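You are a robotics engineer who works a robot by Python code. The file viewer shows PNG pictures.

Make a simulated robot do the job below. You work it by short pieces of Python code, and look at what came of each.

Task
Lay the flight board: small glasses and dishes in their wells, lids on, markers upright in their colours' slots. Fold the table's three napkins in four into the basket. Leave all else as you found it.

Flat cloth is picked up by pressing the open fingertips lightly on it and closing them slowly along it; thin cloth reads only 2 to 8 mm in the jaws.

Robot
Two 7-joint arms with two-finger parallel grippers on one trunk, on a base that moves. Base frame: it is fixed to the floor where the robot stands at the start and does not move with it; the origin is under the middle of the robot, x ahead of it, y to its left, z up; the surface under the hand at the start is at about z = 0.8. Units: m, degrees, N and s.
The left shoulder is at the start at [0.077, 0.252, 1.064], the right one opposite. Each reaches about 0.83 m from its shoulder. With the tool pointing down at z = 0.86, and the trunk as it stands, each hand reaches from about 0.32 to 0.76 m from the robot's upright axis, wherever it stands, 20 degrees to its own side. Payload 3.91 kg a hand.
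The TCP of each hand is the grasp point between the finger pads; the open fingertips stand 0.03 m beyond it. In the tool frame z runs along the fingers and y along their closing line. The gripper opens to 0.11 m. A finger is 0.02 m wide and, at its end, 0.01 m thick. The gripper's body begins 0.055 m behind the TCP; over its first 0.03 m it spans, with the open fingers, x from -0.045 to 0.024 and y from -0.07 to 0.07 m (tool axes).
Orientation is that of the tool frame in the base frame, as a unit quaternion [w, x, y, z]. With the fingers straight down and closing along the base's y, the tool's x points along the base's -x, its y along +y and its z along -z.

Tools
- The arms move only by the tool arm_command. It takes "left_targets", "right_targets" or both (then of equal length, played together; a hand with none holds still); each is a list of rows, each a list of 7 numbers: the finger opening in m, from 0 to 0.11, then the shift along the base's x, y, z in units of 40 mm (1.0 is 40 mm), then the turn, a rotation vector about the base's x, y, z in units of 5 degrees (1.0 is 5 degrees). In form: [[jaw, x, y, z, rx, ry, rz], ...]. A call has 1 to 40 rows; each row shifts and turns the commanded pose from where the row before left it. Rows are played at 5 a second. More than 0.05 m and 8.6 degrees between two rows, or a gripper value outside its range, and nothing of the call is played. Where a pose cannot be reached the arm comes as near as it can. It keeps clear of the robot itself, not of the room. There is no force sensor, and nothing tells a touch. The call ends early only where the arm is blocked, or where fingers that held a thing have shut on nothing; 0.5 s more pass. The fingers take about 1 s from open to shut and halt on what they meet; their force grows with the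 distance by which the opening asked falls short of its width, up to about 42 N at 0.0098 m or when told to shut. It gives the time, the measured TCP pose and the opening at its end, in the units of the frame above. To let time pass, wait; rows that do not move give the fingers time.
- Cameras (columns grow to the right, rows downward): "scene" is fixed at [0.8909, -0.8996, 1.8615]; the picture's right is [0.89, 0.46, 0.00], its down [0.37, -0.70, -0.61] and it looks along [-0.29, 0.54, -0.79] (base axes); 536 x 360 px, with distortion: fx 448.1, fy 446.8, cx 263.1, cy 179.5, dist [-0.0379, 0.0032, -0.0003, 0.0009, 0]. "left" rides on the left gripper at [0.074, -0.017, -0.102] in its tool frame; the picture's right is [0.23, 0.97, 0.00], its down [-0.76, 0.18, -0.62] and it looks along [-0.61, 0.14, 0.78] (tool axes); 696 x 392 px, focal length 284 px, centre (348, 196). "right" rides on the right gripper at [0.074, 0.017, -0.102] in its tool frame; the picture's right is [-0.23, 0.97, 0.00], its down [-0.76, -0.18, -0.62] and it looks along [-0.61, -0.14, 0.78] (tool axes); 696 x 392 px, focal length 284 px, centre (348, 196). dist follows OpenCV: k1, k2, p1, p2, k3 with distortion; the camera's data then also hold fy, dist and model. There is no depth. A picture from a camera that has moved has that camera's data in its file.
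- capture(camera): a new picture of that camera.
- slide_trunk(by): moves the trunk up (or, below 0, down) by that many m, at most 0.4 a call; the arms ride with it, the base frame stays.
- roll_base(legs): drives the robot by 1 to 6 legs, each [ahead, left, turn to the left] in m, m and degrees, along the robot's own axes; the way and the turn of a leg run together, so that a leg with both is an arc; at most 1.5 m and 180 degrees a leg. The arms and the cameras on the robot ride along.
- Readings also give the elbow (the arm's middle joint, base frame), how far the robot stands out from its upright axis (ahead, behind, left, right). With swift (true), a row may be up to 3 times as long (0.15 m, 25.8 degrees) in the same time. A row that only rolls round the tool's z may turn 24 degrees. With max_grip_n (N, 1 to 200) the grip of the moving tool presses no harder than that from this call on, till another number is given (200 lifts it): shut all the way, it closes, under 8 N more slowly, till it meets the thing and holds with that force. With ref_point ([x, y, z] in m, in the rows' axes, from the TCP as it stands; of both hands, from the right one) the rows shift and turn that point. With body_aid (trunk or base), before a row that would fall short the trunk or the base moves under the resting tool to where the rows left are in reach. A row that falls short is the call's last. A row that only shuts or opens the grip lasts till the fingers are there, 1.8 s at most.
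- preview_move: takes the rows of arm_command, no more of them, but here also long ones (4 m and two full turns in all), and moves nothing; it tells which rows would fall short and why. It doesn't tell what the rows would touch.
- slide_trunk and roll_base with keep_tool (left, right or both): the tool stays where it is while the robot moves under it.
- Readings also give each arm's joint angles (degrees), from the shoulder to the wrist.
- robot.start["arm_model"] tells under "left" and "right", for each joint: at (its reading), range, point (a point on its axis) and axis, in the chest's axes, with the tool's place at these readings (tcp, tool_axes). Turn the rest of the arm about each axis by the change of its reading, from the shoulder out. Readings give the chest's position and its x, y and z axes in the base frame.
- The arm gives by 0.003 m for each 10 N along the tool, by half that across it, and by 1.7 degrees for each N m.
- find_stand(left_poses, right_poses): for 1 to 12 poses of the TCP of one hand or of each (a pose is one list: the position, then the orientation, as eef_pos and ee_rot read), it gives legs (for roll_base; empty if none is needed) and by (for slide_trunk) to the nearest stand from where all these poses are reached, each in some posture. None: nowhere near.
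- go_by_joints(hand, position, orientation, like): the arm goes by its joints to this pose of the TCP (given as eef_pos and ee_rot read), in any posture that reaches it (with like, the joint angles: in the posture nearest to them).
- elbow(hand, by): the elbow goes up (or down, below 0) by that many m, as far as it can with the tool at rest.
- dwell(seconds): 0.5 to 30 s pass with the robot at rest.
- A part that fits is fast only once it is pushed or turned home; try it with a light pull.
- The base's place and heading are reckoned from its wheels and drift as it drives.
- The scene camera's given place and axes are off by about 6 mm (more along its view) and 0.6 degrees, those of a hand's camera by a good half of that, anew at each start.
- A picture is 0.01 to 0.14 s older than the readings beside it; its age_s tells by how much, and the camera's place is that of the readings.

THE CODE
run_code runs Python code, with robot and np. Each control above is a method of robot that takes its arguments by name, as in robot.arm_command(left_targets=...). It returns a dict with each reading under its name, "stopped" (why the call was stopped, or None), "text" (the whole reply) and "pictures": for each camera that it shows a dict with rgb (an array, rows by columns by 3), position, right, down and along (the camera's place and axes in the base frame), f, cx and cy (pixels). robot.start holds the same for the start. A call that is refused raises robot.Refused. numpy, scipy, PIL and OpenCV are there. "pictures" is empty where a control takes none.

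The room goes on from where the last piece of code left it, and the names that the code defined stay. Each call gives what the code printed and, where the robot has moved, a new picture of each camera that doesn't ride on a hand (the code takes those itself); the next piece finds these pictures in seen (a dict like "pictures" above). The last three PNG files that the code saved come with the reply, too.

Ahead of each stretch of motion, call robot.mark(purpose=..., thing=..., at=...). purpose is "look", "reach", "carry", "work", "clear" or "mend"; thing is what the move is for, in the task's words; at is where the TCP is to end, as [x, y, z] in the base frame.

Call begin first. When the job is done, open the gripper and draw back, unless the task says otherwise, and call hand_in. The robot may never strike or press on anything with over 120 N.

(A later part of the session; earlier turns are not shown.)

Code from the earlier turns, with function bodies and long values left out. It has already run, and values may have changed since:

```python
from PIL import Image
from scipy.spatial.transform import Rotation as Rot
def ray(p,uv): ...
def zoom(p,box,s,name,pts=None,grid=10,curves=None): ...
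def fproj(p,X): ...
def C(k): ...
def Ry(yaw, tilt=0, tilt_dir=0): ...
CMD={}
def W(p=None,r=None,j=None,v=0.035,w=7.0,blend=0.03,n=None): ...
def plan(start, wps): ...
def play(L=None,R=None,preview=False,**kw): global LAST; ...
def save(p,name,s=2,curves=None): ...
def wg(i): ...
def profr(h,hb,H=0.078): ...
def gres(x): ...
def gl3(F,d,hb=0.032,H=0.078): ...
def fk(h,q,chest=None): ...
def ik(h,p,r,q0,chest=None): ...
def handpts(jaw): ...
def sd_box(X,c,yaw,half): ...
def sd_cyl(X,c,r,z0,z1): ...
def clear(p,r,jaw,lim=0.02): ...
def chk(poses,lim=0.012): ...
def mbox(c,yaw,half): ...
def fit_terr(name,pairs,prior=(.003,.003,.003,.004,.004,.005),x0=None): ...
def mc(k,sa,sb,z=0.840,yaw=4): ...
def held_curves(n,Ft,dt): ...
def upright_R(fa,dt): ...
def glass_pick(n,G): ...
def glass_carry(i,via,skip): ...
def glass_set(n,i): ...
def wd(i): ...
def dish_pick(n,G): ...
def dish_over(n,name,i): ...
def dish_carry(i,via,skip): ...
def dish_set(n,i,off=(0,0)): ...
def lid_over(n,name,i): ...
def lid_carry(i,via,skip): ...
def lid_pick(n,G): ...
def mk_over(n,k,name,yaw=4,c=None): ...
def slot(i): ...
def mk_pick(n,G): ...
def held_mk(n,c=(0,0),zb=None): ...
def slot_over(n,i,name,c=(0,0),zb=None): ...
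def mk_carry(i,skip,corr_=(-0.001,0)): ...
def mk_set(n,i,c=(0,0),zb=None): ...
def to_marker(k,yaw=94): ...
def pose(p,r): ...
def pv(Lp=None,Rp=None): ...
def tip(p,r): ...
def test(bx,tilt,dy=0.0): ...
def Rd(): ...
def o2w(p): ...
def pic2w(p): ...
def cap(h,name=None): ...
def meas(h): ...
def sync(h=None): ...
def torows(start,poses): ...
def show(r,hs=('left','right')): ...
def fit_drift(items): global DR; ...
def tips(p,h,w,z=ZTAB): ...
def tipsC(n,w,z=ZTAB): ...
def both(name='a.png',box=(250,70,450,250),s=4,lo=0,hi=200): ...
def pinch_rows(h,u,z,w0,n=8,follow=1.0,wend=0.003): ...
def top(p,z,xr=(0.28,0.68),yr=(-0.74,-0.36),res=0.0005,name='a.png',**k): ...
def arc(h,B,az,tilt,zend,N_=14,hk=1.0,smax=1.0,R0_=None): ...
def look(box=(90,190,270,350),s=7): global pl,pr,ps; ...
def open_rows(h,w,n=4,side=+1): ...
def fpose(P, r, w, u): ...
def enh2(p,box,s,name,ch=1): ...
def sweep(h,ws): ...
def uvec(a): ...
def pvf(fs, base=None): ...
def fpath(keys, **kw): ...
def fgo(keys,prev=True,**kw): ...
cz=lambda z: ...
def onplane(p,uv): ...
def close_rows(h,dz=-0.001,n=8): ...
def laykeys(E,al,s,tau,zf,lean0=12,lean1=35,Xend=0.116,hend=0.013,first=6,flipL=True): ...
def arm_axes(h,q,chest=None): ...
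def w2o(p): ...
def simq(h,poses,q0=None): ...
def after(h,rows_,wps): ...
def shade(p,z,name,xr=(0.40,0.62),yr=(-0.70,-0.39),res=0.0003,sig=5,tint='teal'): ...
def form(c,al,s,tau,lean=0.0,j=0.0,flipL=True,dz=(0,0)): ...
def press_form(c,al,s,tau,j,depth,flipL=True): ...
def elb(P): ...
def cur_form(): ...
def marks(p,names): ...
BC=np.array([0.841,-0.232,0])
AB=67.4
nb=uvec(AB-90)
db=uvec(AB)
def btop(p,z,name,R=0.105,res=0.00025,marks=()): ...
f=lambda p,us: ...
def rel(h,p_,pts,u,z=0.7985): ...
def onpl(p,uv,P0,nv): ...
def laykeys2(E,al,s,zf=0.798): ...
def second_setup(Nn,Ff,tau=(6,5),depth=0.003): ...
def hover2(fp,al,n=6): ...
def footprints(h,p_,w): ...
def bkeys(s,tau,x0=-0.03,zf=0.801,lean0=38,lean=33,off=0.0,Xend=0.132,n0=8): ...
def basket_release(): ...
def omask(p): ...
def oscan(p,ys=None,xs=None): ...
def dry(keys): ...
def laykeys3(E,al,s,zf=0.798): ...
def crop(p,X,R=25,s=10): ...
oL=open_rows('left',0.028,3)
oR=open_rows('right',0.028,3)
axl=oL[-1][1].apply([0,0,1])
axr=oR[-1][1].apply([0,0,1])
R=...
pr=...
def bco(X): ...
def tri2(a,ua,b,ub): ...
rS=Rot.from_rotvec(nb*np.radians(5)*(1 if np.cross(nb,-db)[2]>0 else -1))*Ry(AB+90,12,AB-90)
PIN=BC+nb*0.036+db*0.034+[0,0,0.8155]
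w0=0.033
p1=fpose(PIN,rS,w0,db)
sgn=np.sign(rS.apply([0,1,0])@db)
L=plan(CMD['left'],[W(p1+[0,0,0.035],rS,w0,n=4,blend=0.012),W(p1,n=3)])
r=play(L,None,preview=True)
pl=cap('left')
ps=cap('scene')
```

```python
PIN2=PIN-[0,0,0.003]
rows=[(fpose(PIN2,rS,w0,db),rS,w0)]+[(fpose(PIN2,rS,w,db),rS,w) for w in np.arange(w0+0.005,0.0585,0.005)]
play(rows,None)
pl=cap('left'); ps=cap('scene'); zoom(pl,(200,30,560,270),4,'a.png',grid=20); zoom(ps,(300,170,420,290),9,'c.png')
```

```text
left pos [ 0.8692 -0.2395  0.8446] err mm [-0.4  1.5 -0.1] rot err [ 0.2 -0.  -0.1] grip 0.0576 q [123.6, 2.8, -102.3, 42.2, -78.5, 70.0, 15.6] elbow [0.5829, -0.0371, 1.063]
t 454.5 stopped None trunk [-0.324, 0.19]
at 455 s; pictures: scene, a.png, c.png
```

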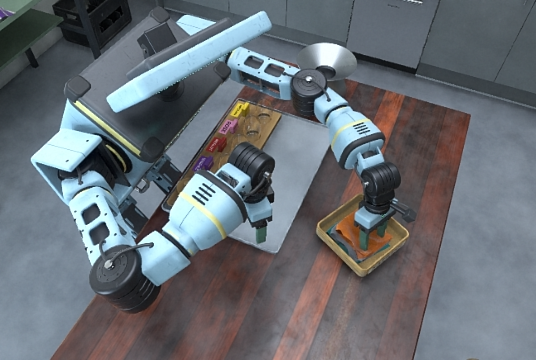

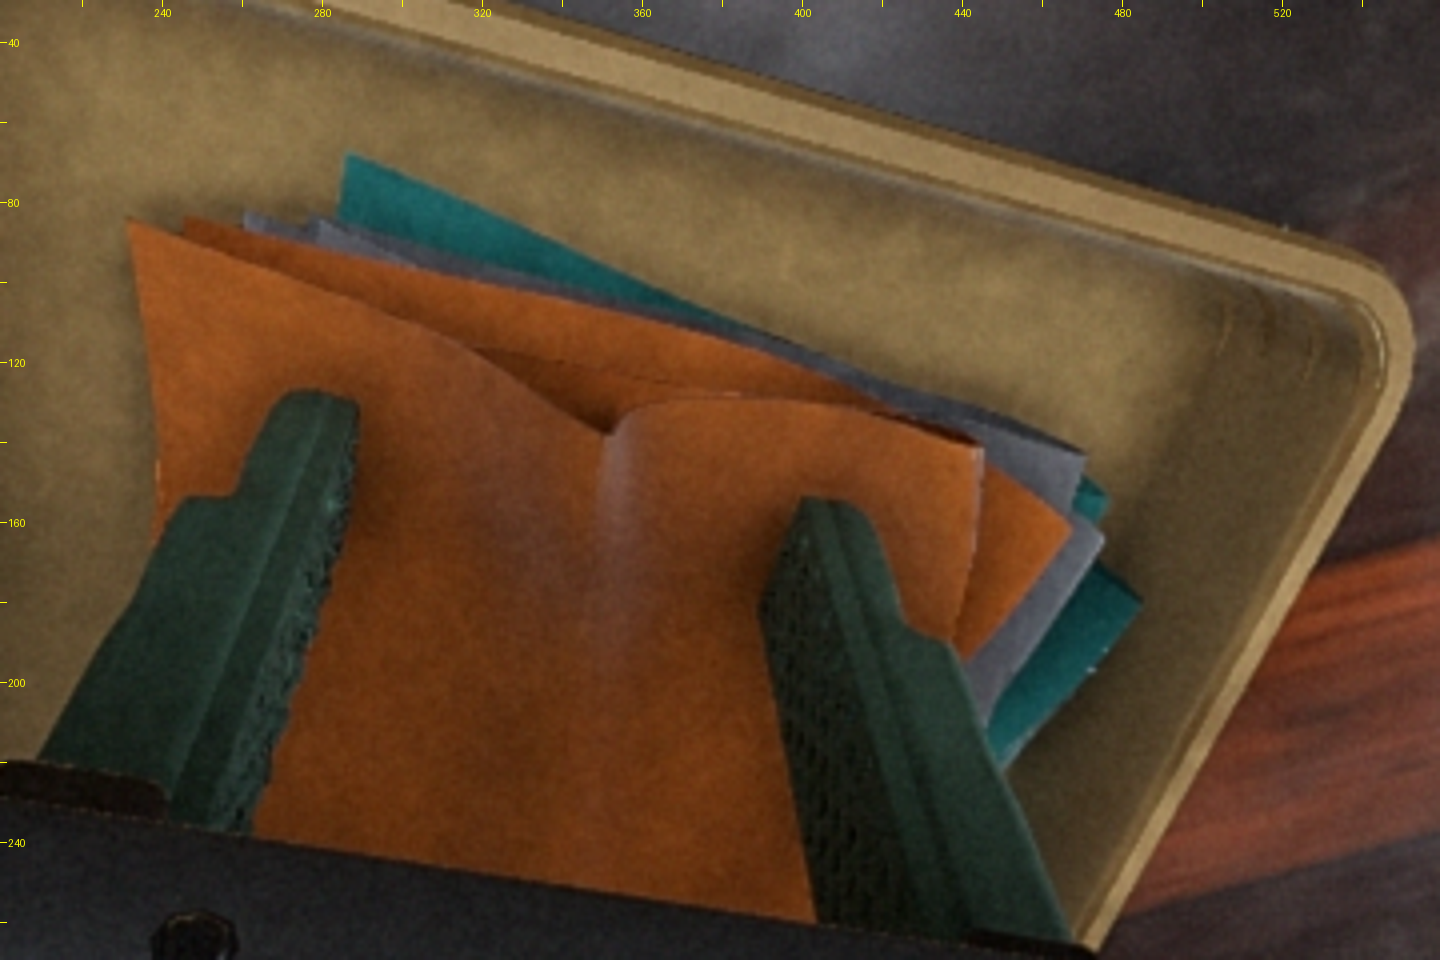

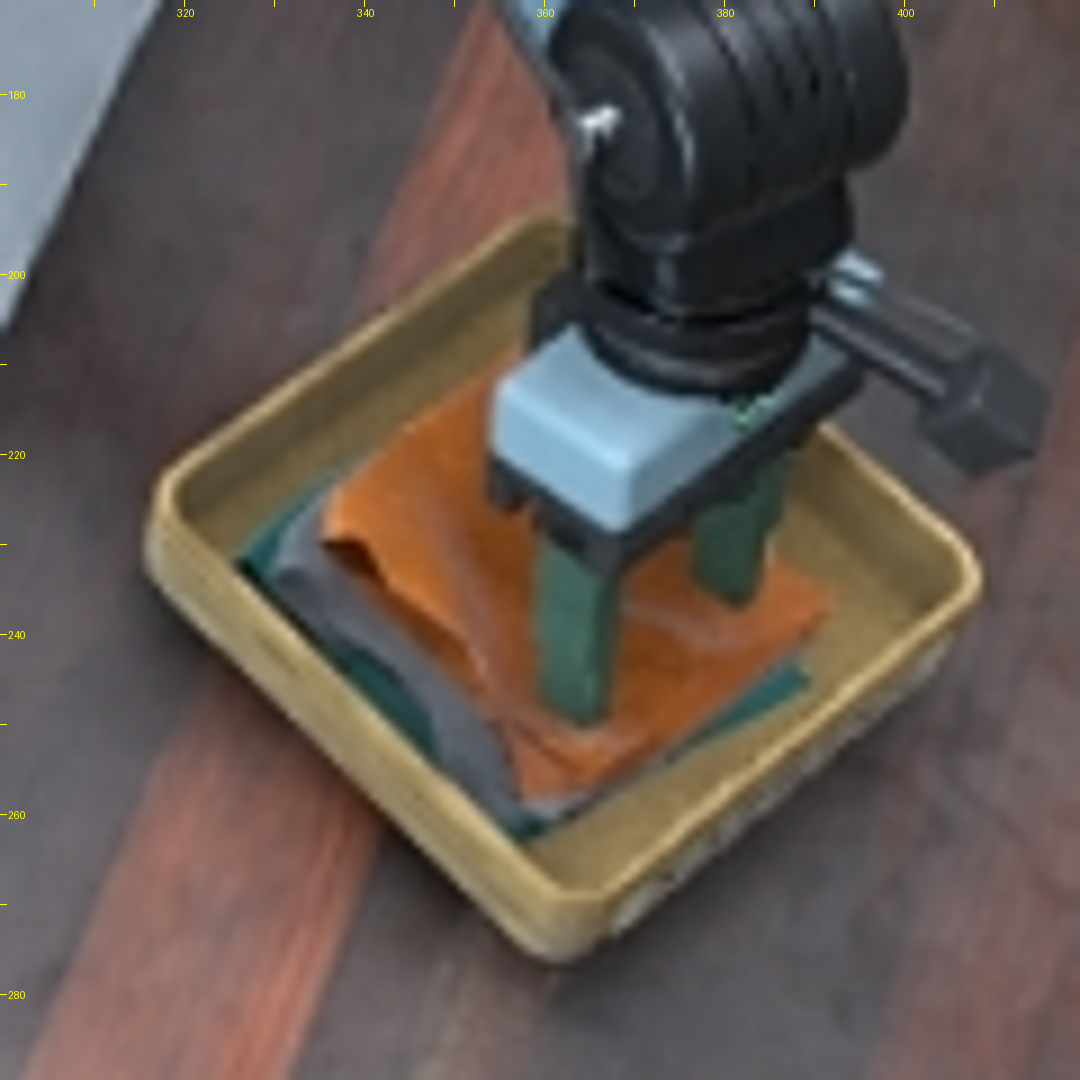

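```python
PIN3=PIN2-[0,0,0.0012]+db*0.002
rows=[(fpose(PIN3-db*0.001,rS,0.062,db),rS,0.062),(fpose(PIN3,rS,0.067,db),rS,0.067),(fpose(PIN3,rS,0.067,db),rS,0.067)]
play(rows,None)
pl=cap('left'); zoom(pl,(200,30,560,270),4,'b.png',grid=20)
robot.mark(purpose='clear',thing='orange napkin',at=[0.835,-0.22,0.955])
L=plan(CMD['left'],[W(CMD['left'][0]+[0,0,0.045],None,0.067,n=3,blend=0.015),W(*tip([0.835,-0.22,0.925],Ry(AB+90,8,AB-90)),0.085,n=3)])
play(L,None)
pl=cap('left'); ps=cap('scene'); zoom(pl,(220,0,520,230),5,'a.png',grid=20); zoom(ps,(300,170,420,290),9,'c.png')
```

```text
left pos [ 0.8684 -0.2423  0.8437] err mm [-0.1  1.  -0.2] rot err [ 0.3 -0.  -0.1] grip 0.0668 q [123.6, 2.5, -102.4, 42.2, -78.7, 69.9, 15.9] elbow [0.583, -0.0392, 1.0631]
t 455.2 stopped None trunk [-0.324, 0.19]
left pos [ 0.8305 -0.217   0.9542] err mm [-0.6  1.4 -0.5] rot err [ 0.  -0.1  0.1] grip 0.0852 q [137.1, 9.2, -103.6, 57.2, -75.0, 81.4, 23.5] elbow [0.572, 0.0, 1.139]
t 456.9 stopped None trunk [-0.324, 0.19]
at 457 s; pictures: scene, b.png, a.png, c.png
```

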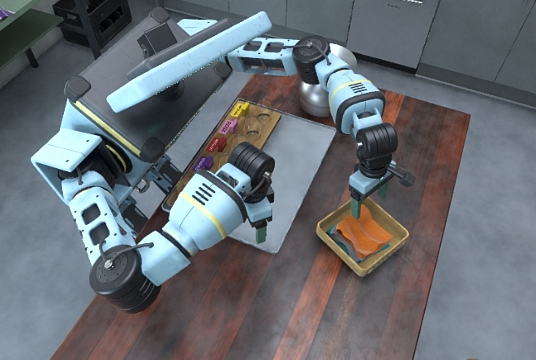

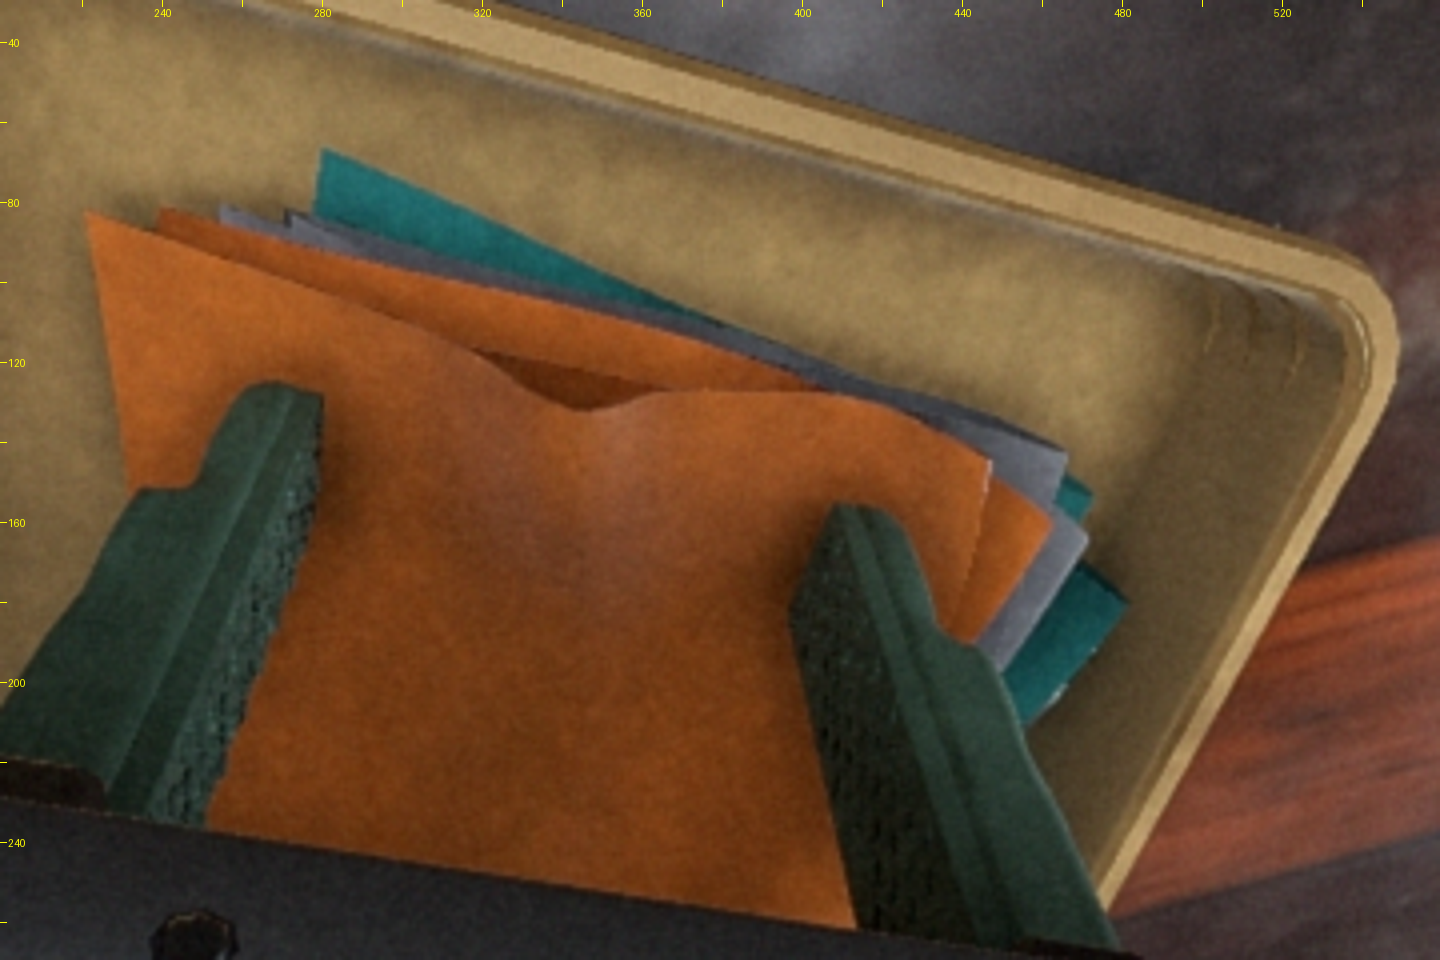

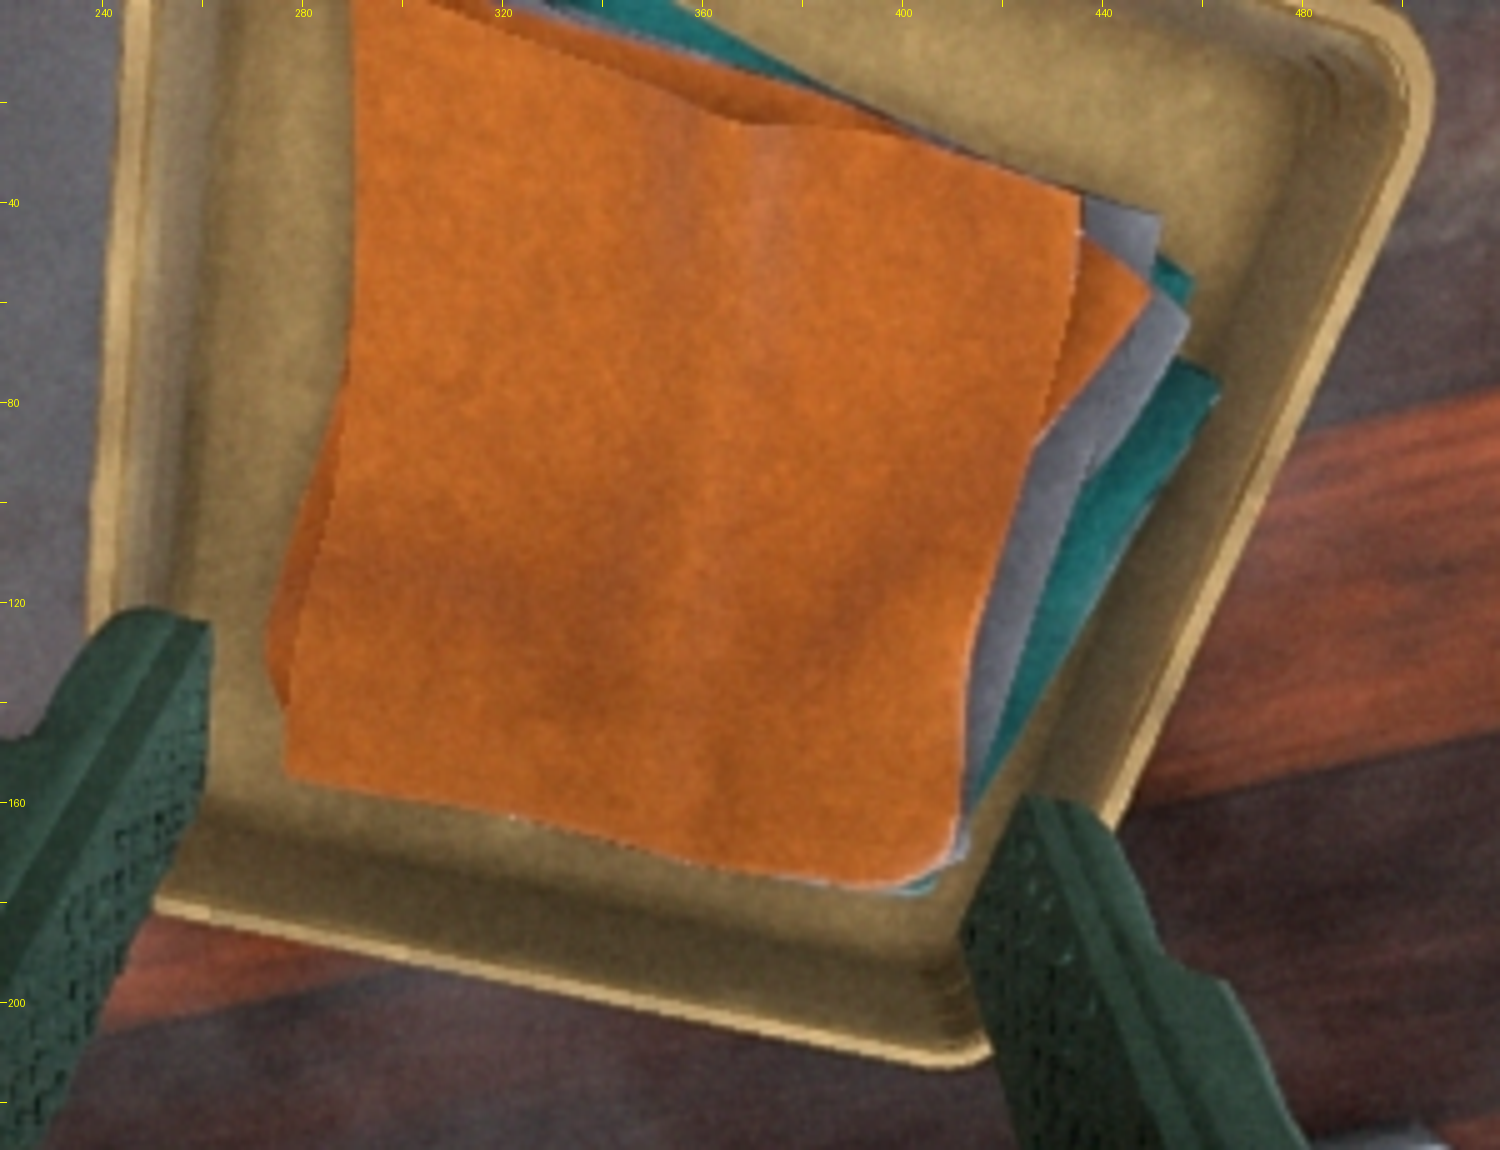

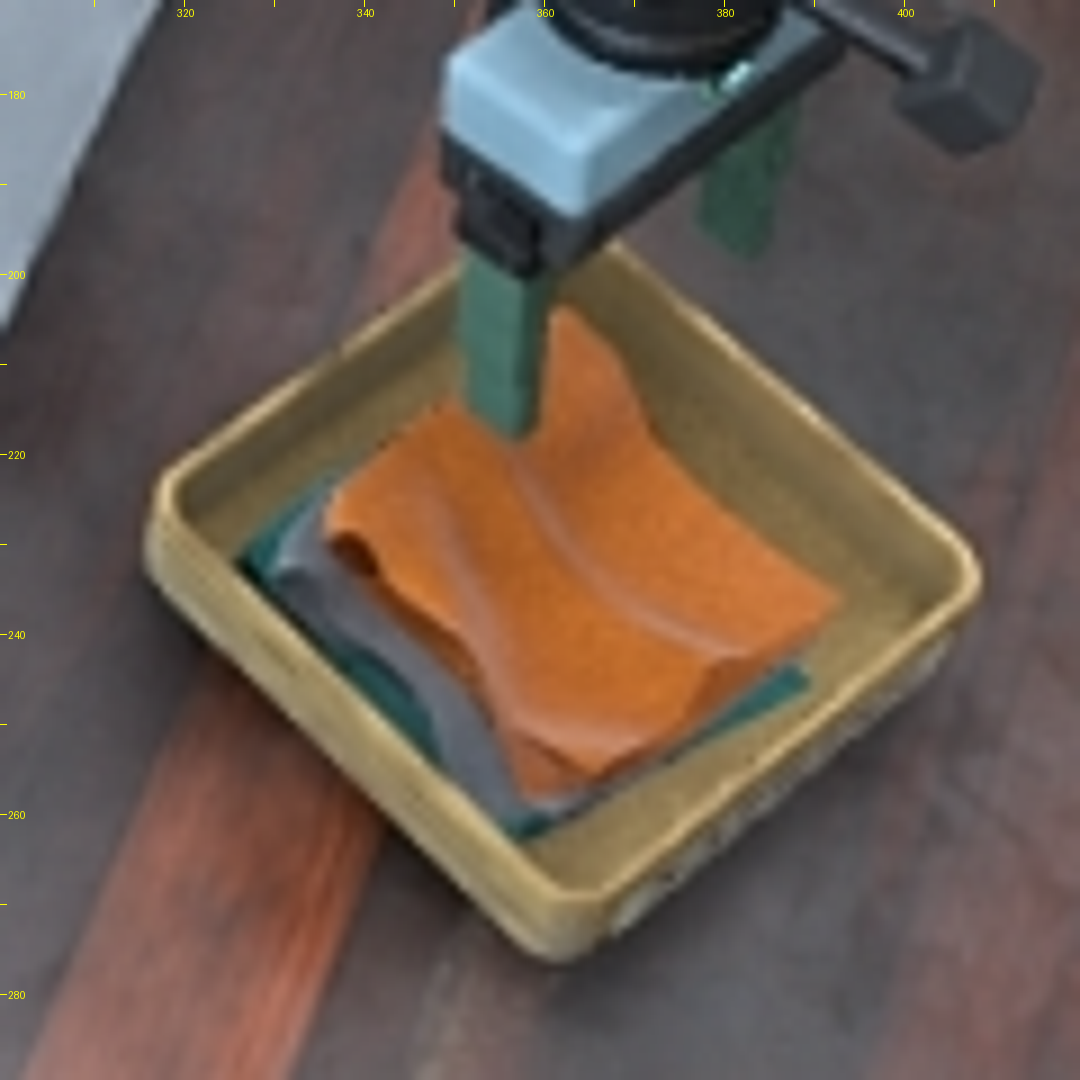

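```python
for nm,ua,ub in [('near left',(276.5,154),(362,203.5)),('near left b',(273,128),(368,209.5)),('near right',(410,168),(335.5,227.5)),('far right top',(435.5,38),(366,255.5)),('low corner',(449.5,58),(358,257.5))]:
    X,e=tri2(pl,ua,ps,ub); print(nm,bco(X),round(e,1))
btop(ps,0.825,'a.png'); btop(pl,0.825,'b.png')
```

```text
near left [-51.4  53.8 849. ] 2.1
near left b [-33.   60.1 837.1] 0.2
near right [-41.5 -57.5 850. ] 3.9
far right top [ 58.  -47.  832.7] 0.6
low corner [ 47.8 -64.3 827.6] 0.2
at 457 s; pictures: a.png, b.png
```

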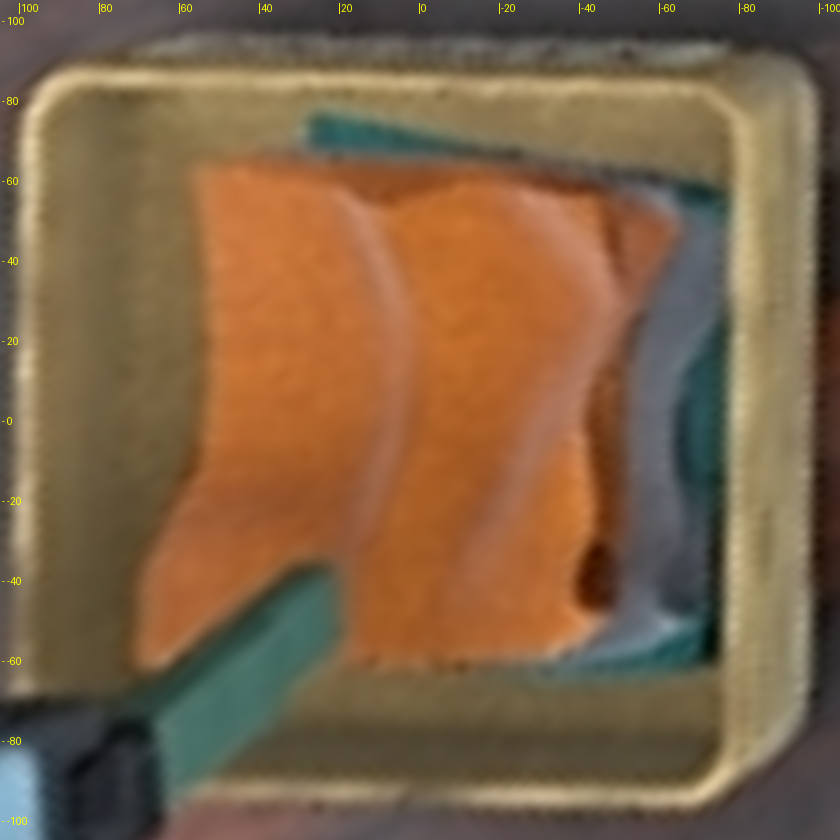

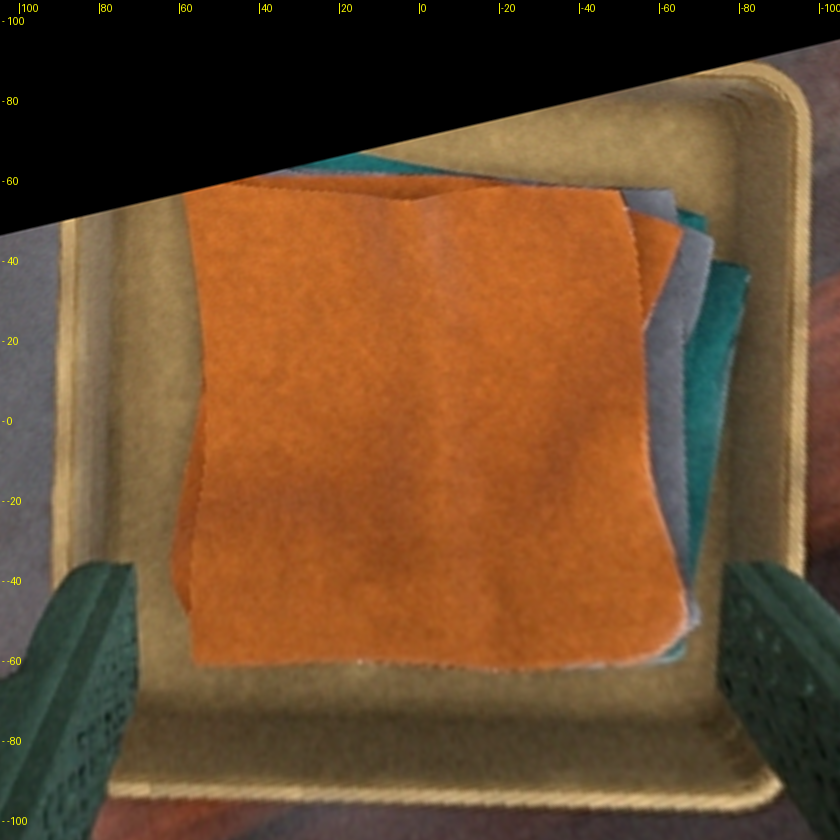

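```python
L=plan(CMD['left'],[W(*tip([0.64,-0.12,1.0],Ry(AB+95)),0.085,n=7)])
elb({'left':L}); r=play(L,None,preview=True)
if 'every row' in r['text']:
    robot.mark(purpose='clear',thing='basket',at=L[-1][0].round(3).tolist())
    play(L,None)
    pl=cap('left'); pr=cap('right'); ps=cap('scene')
    save(pl,'a.png',2); save(ps,'b.png',2); save(pr,'c.png',2)
```

```text
left min elbow z 1.152 q7 range 28 48 q6 91 ik err 0.0
every row is in reach
left pos [ 0.6387 -0.1187  1.0294] err mm [-1.3  1.3 -0.6] rot err [-0.2  0.  -0.1] grip 0.0852 q [152.7, 38.3, -100.6, 106.6, -64.8, 91.6, 48.4] elbow [0.4889, 0.1569, 1.1972]
t 458.8 stopped None trunk [-0.324, 0.19]
at 459 s; pictures: scene, a.png, b.png, c.png
```

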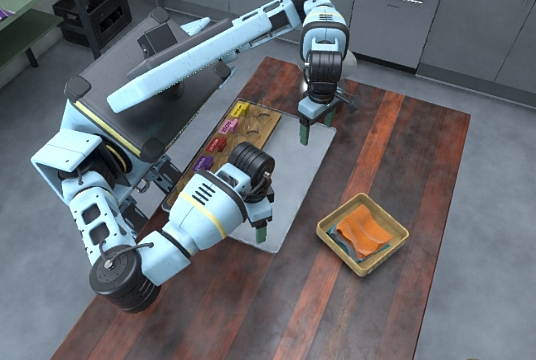

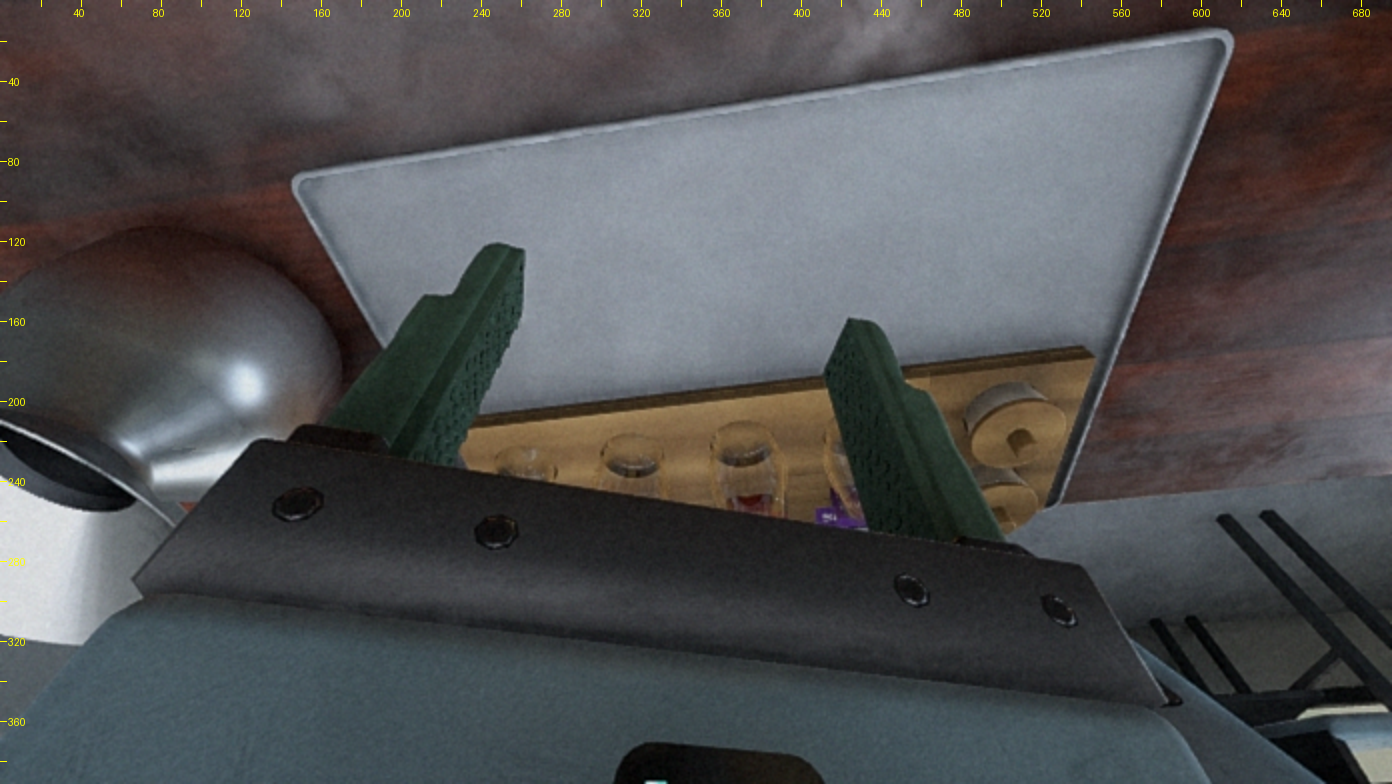

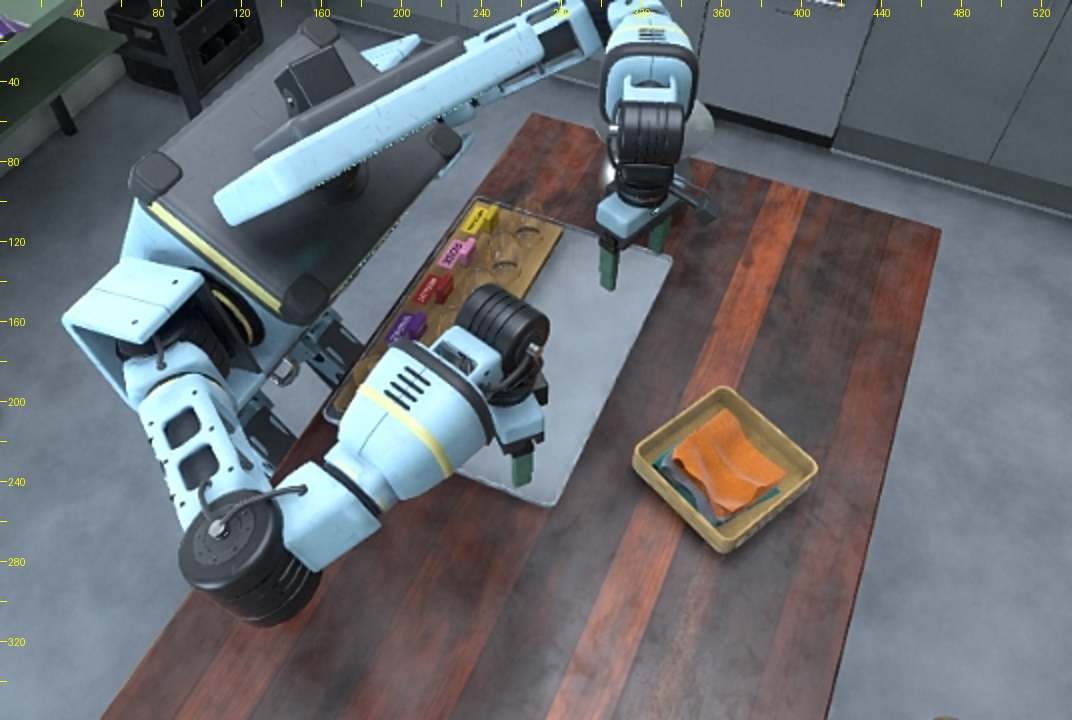

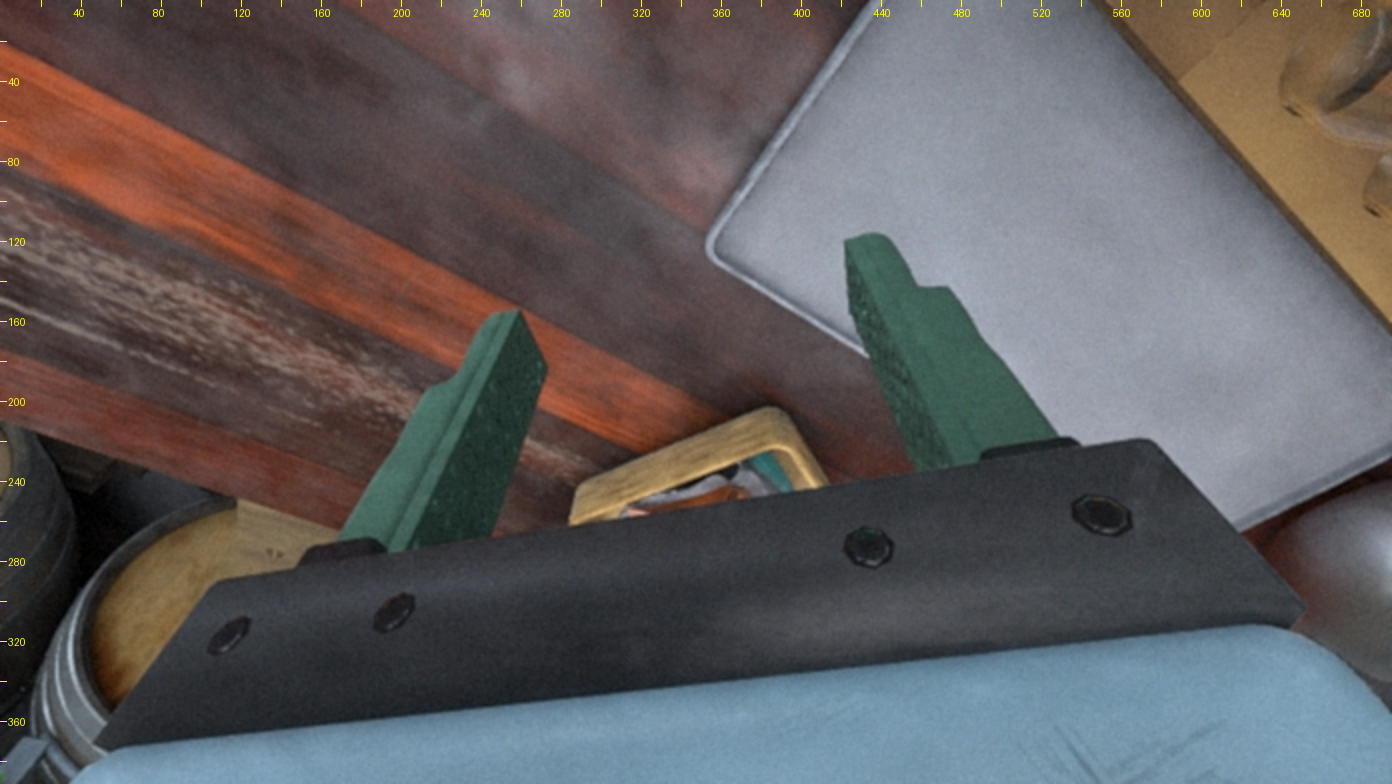

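```python
a=np.array(zoom(C('s243'),(150,85,290,230),5,'t.png')); b=np.array(zoom(ps,(150,85,290,230),5,'t.png'))
Image.fromarray(np.hstack([a,b])).save('a.png'); zoom(ps,(300,170,420,290),8,'b.png'); zoom(pl,(220,160,570,290),4,'c.png',grid=20)
```

```text
at 459 s; pictures: a.png, b.png, c.png
```

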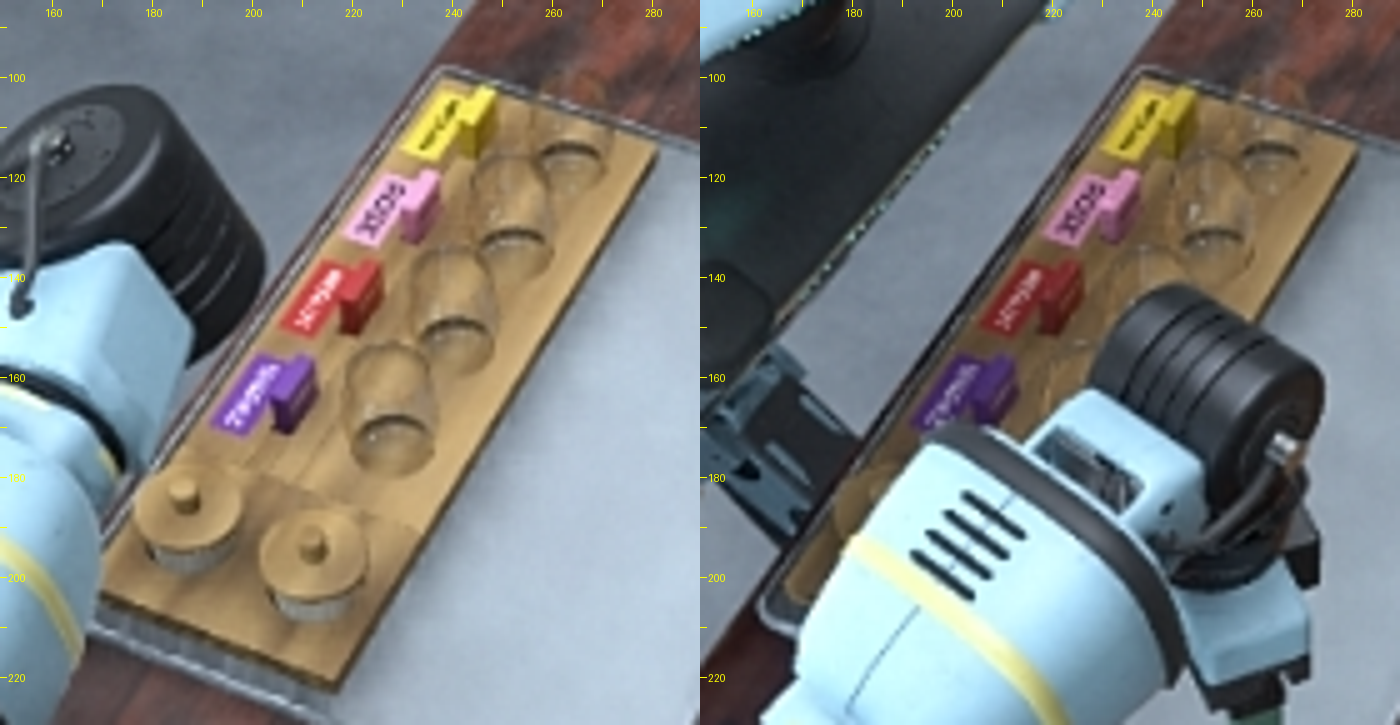

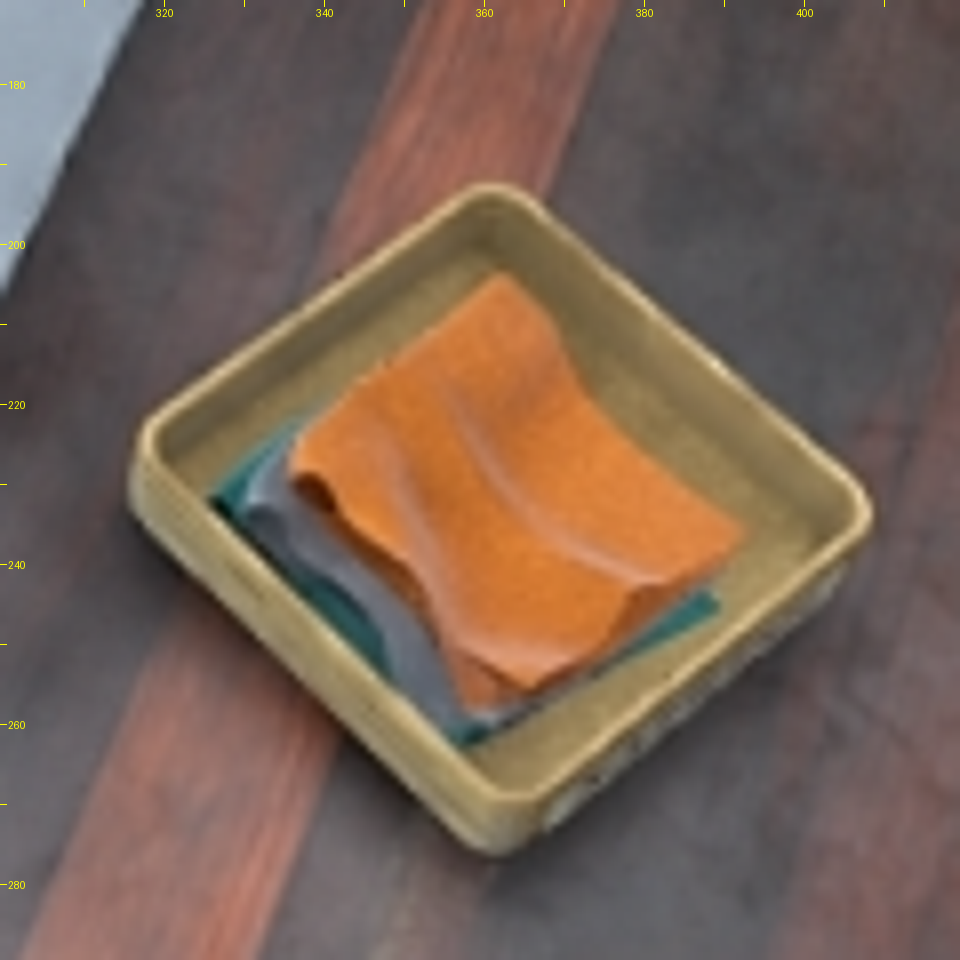

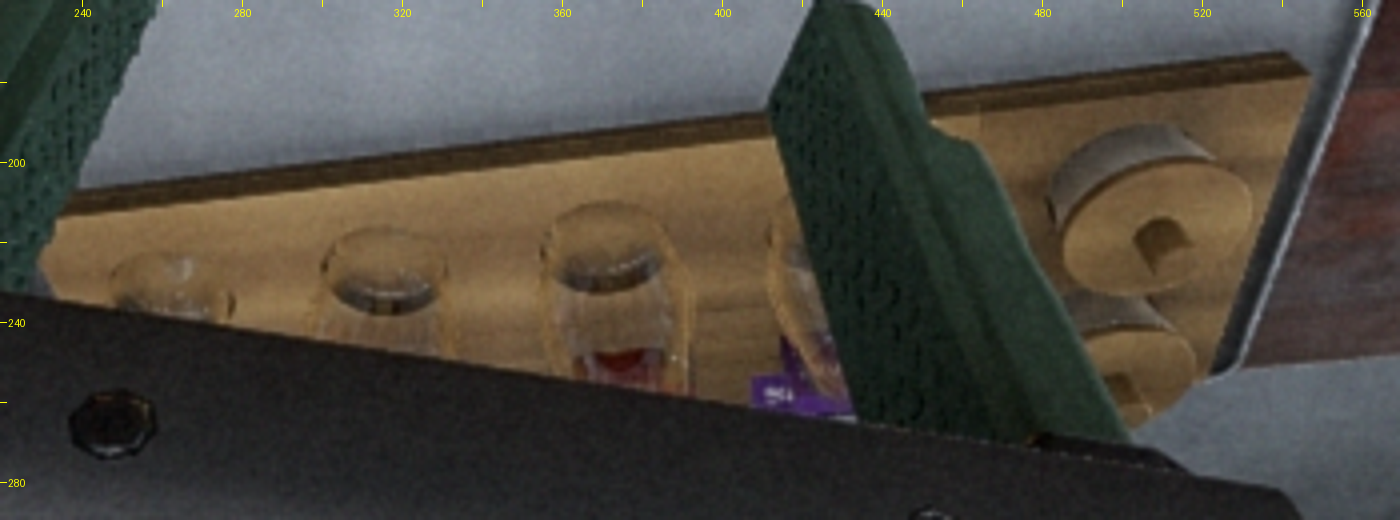

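Request:
hand_in()

```text
Handed in.
```

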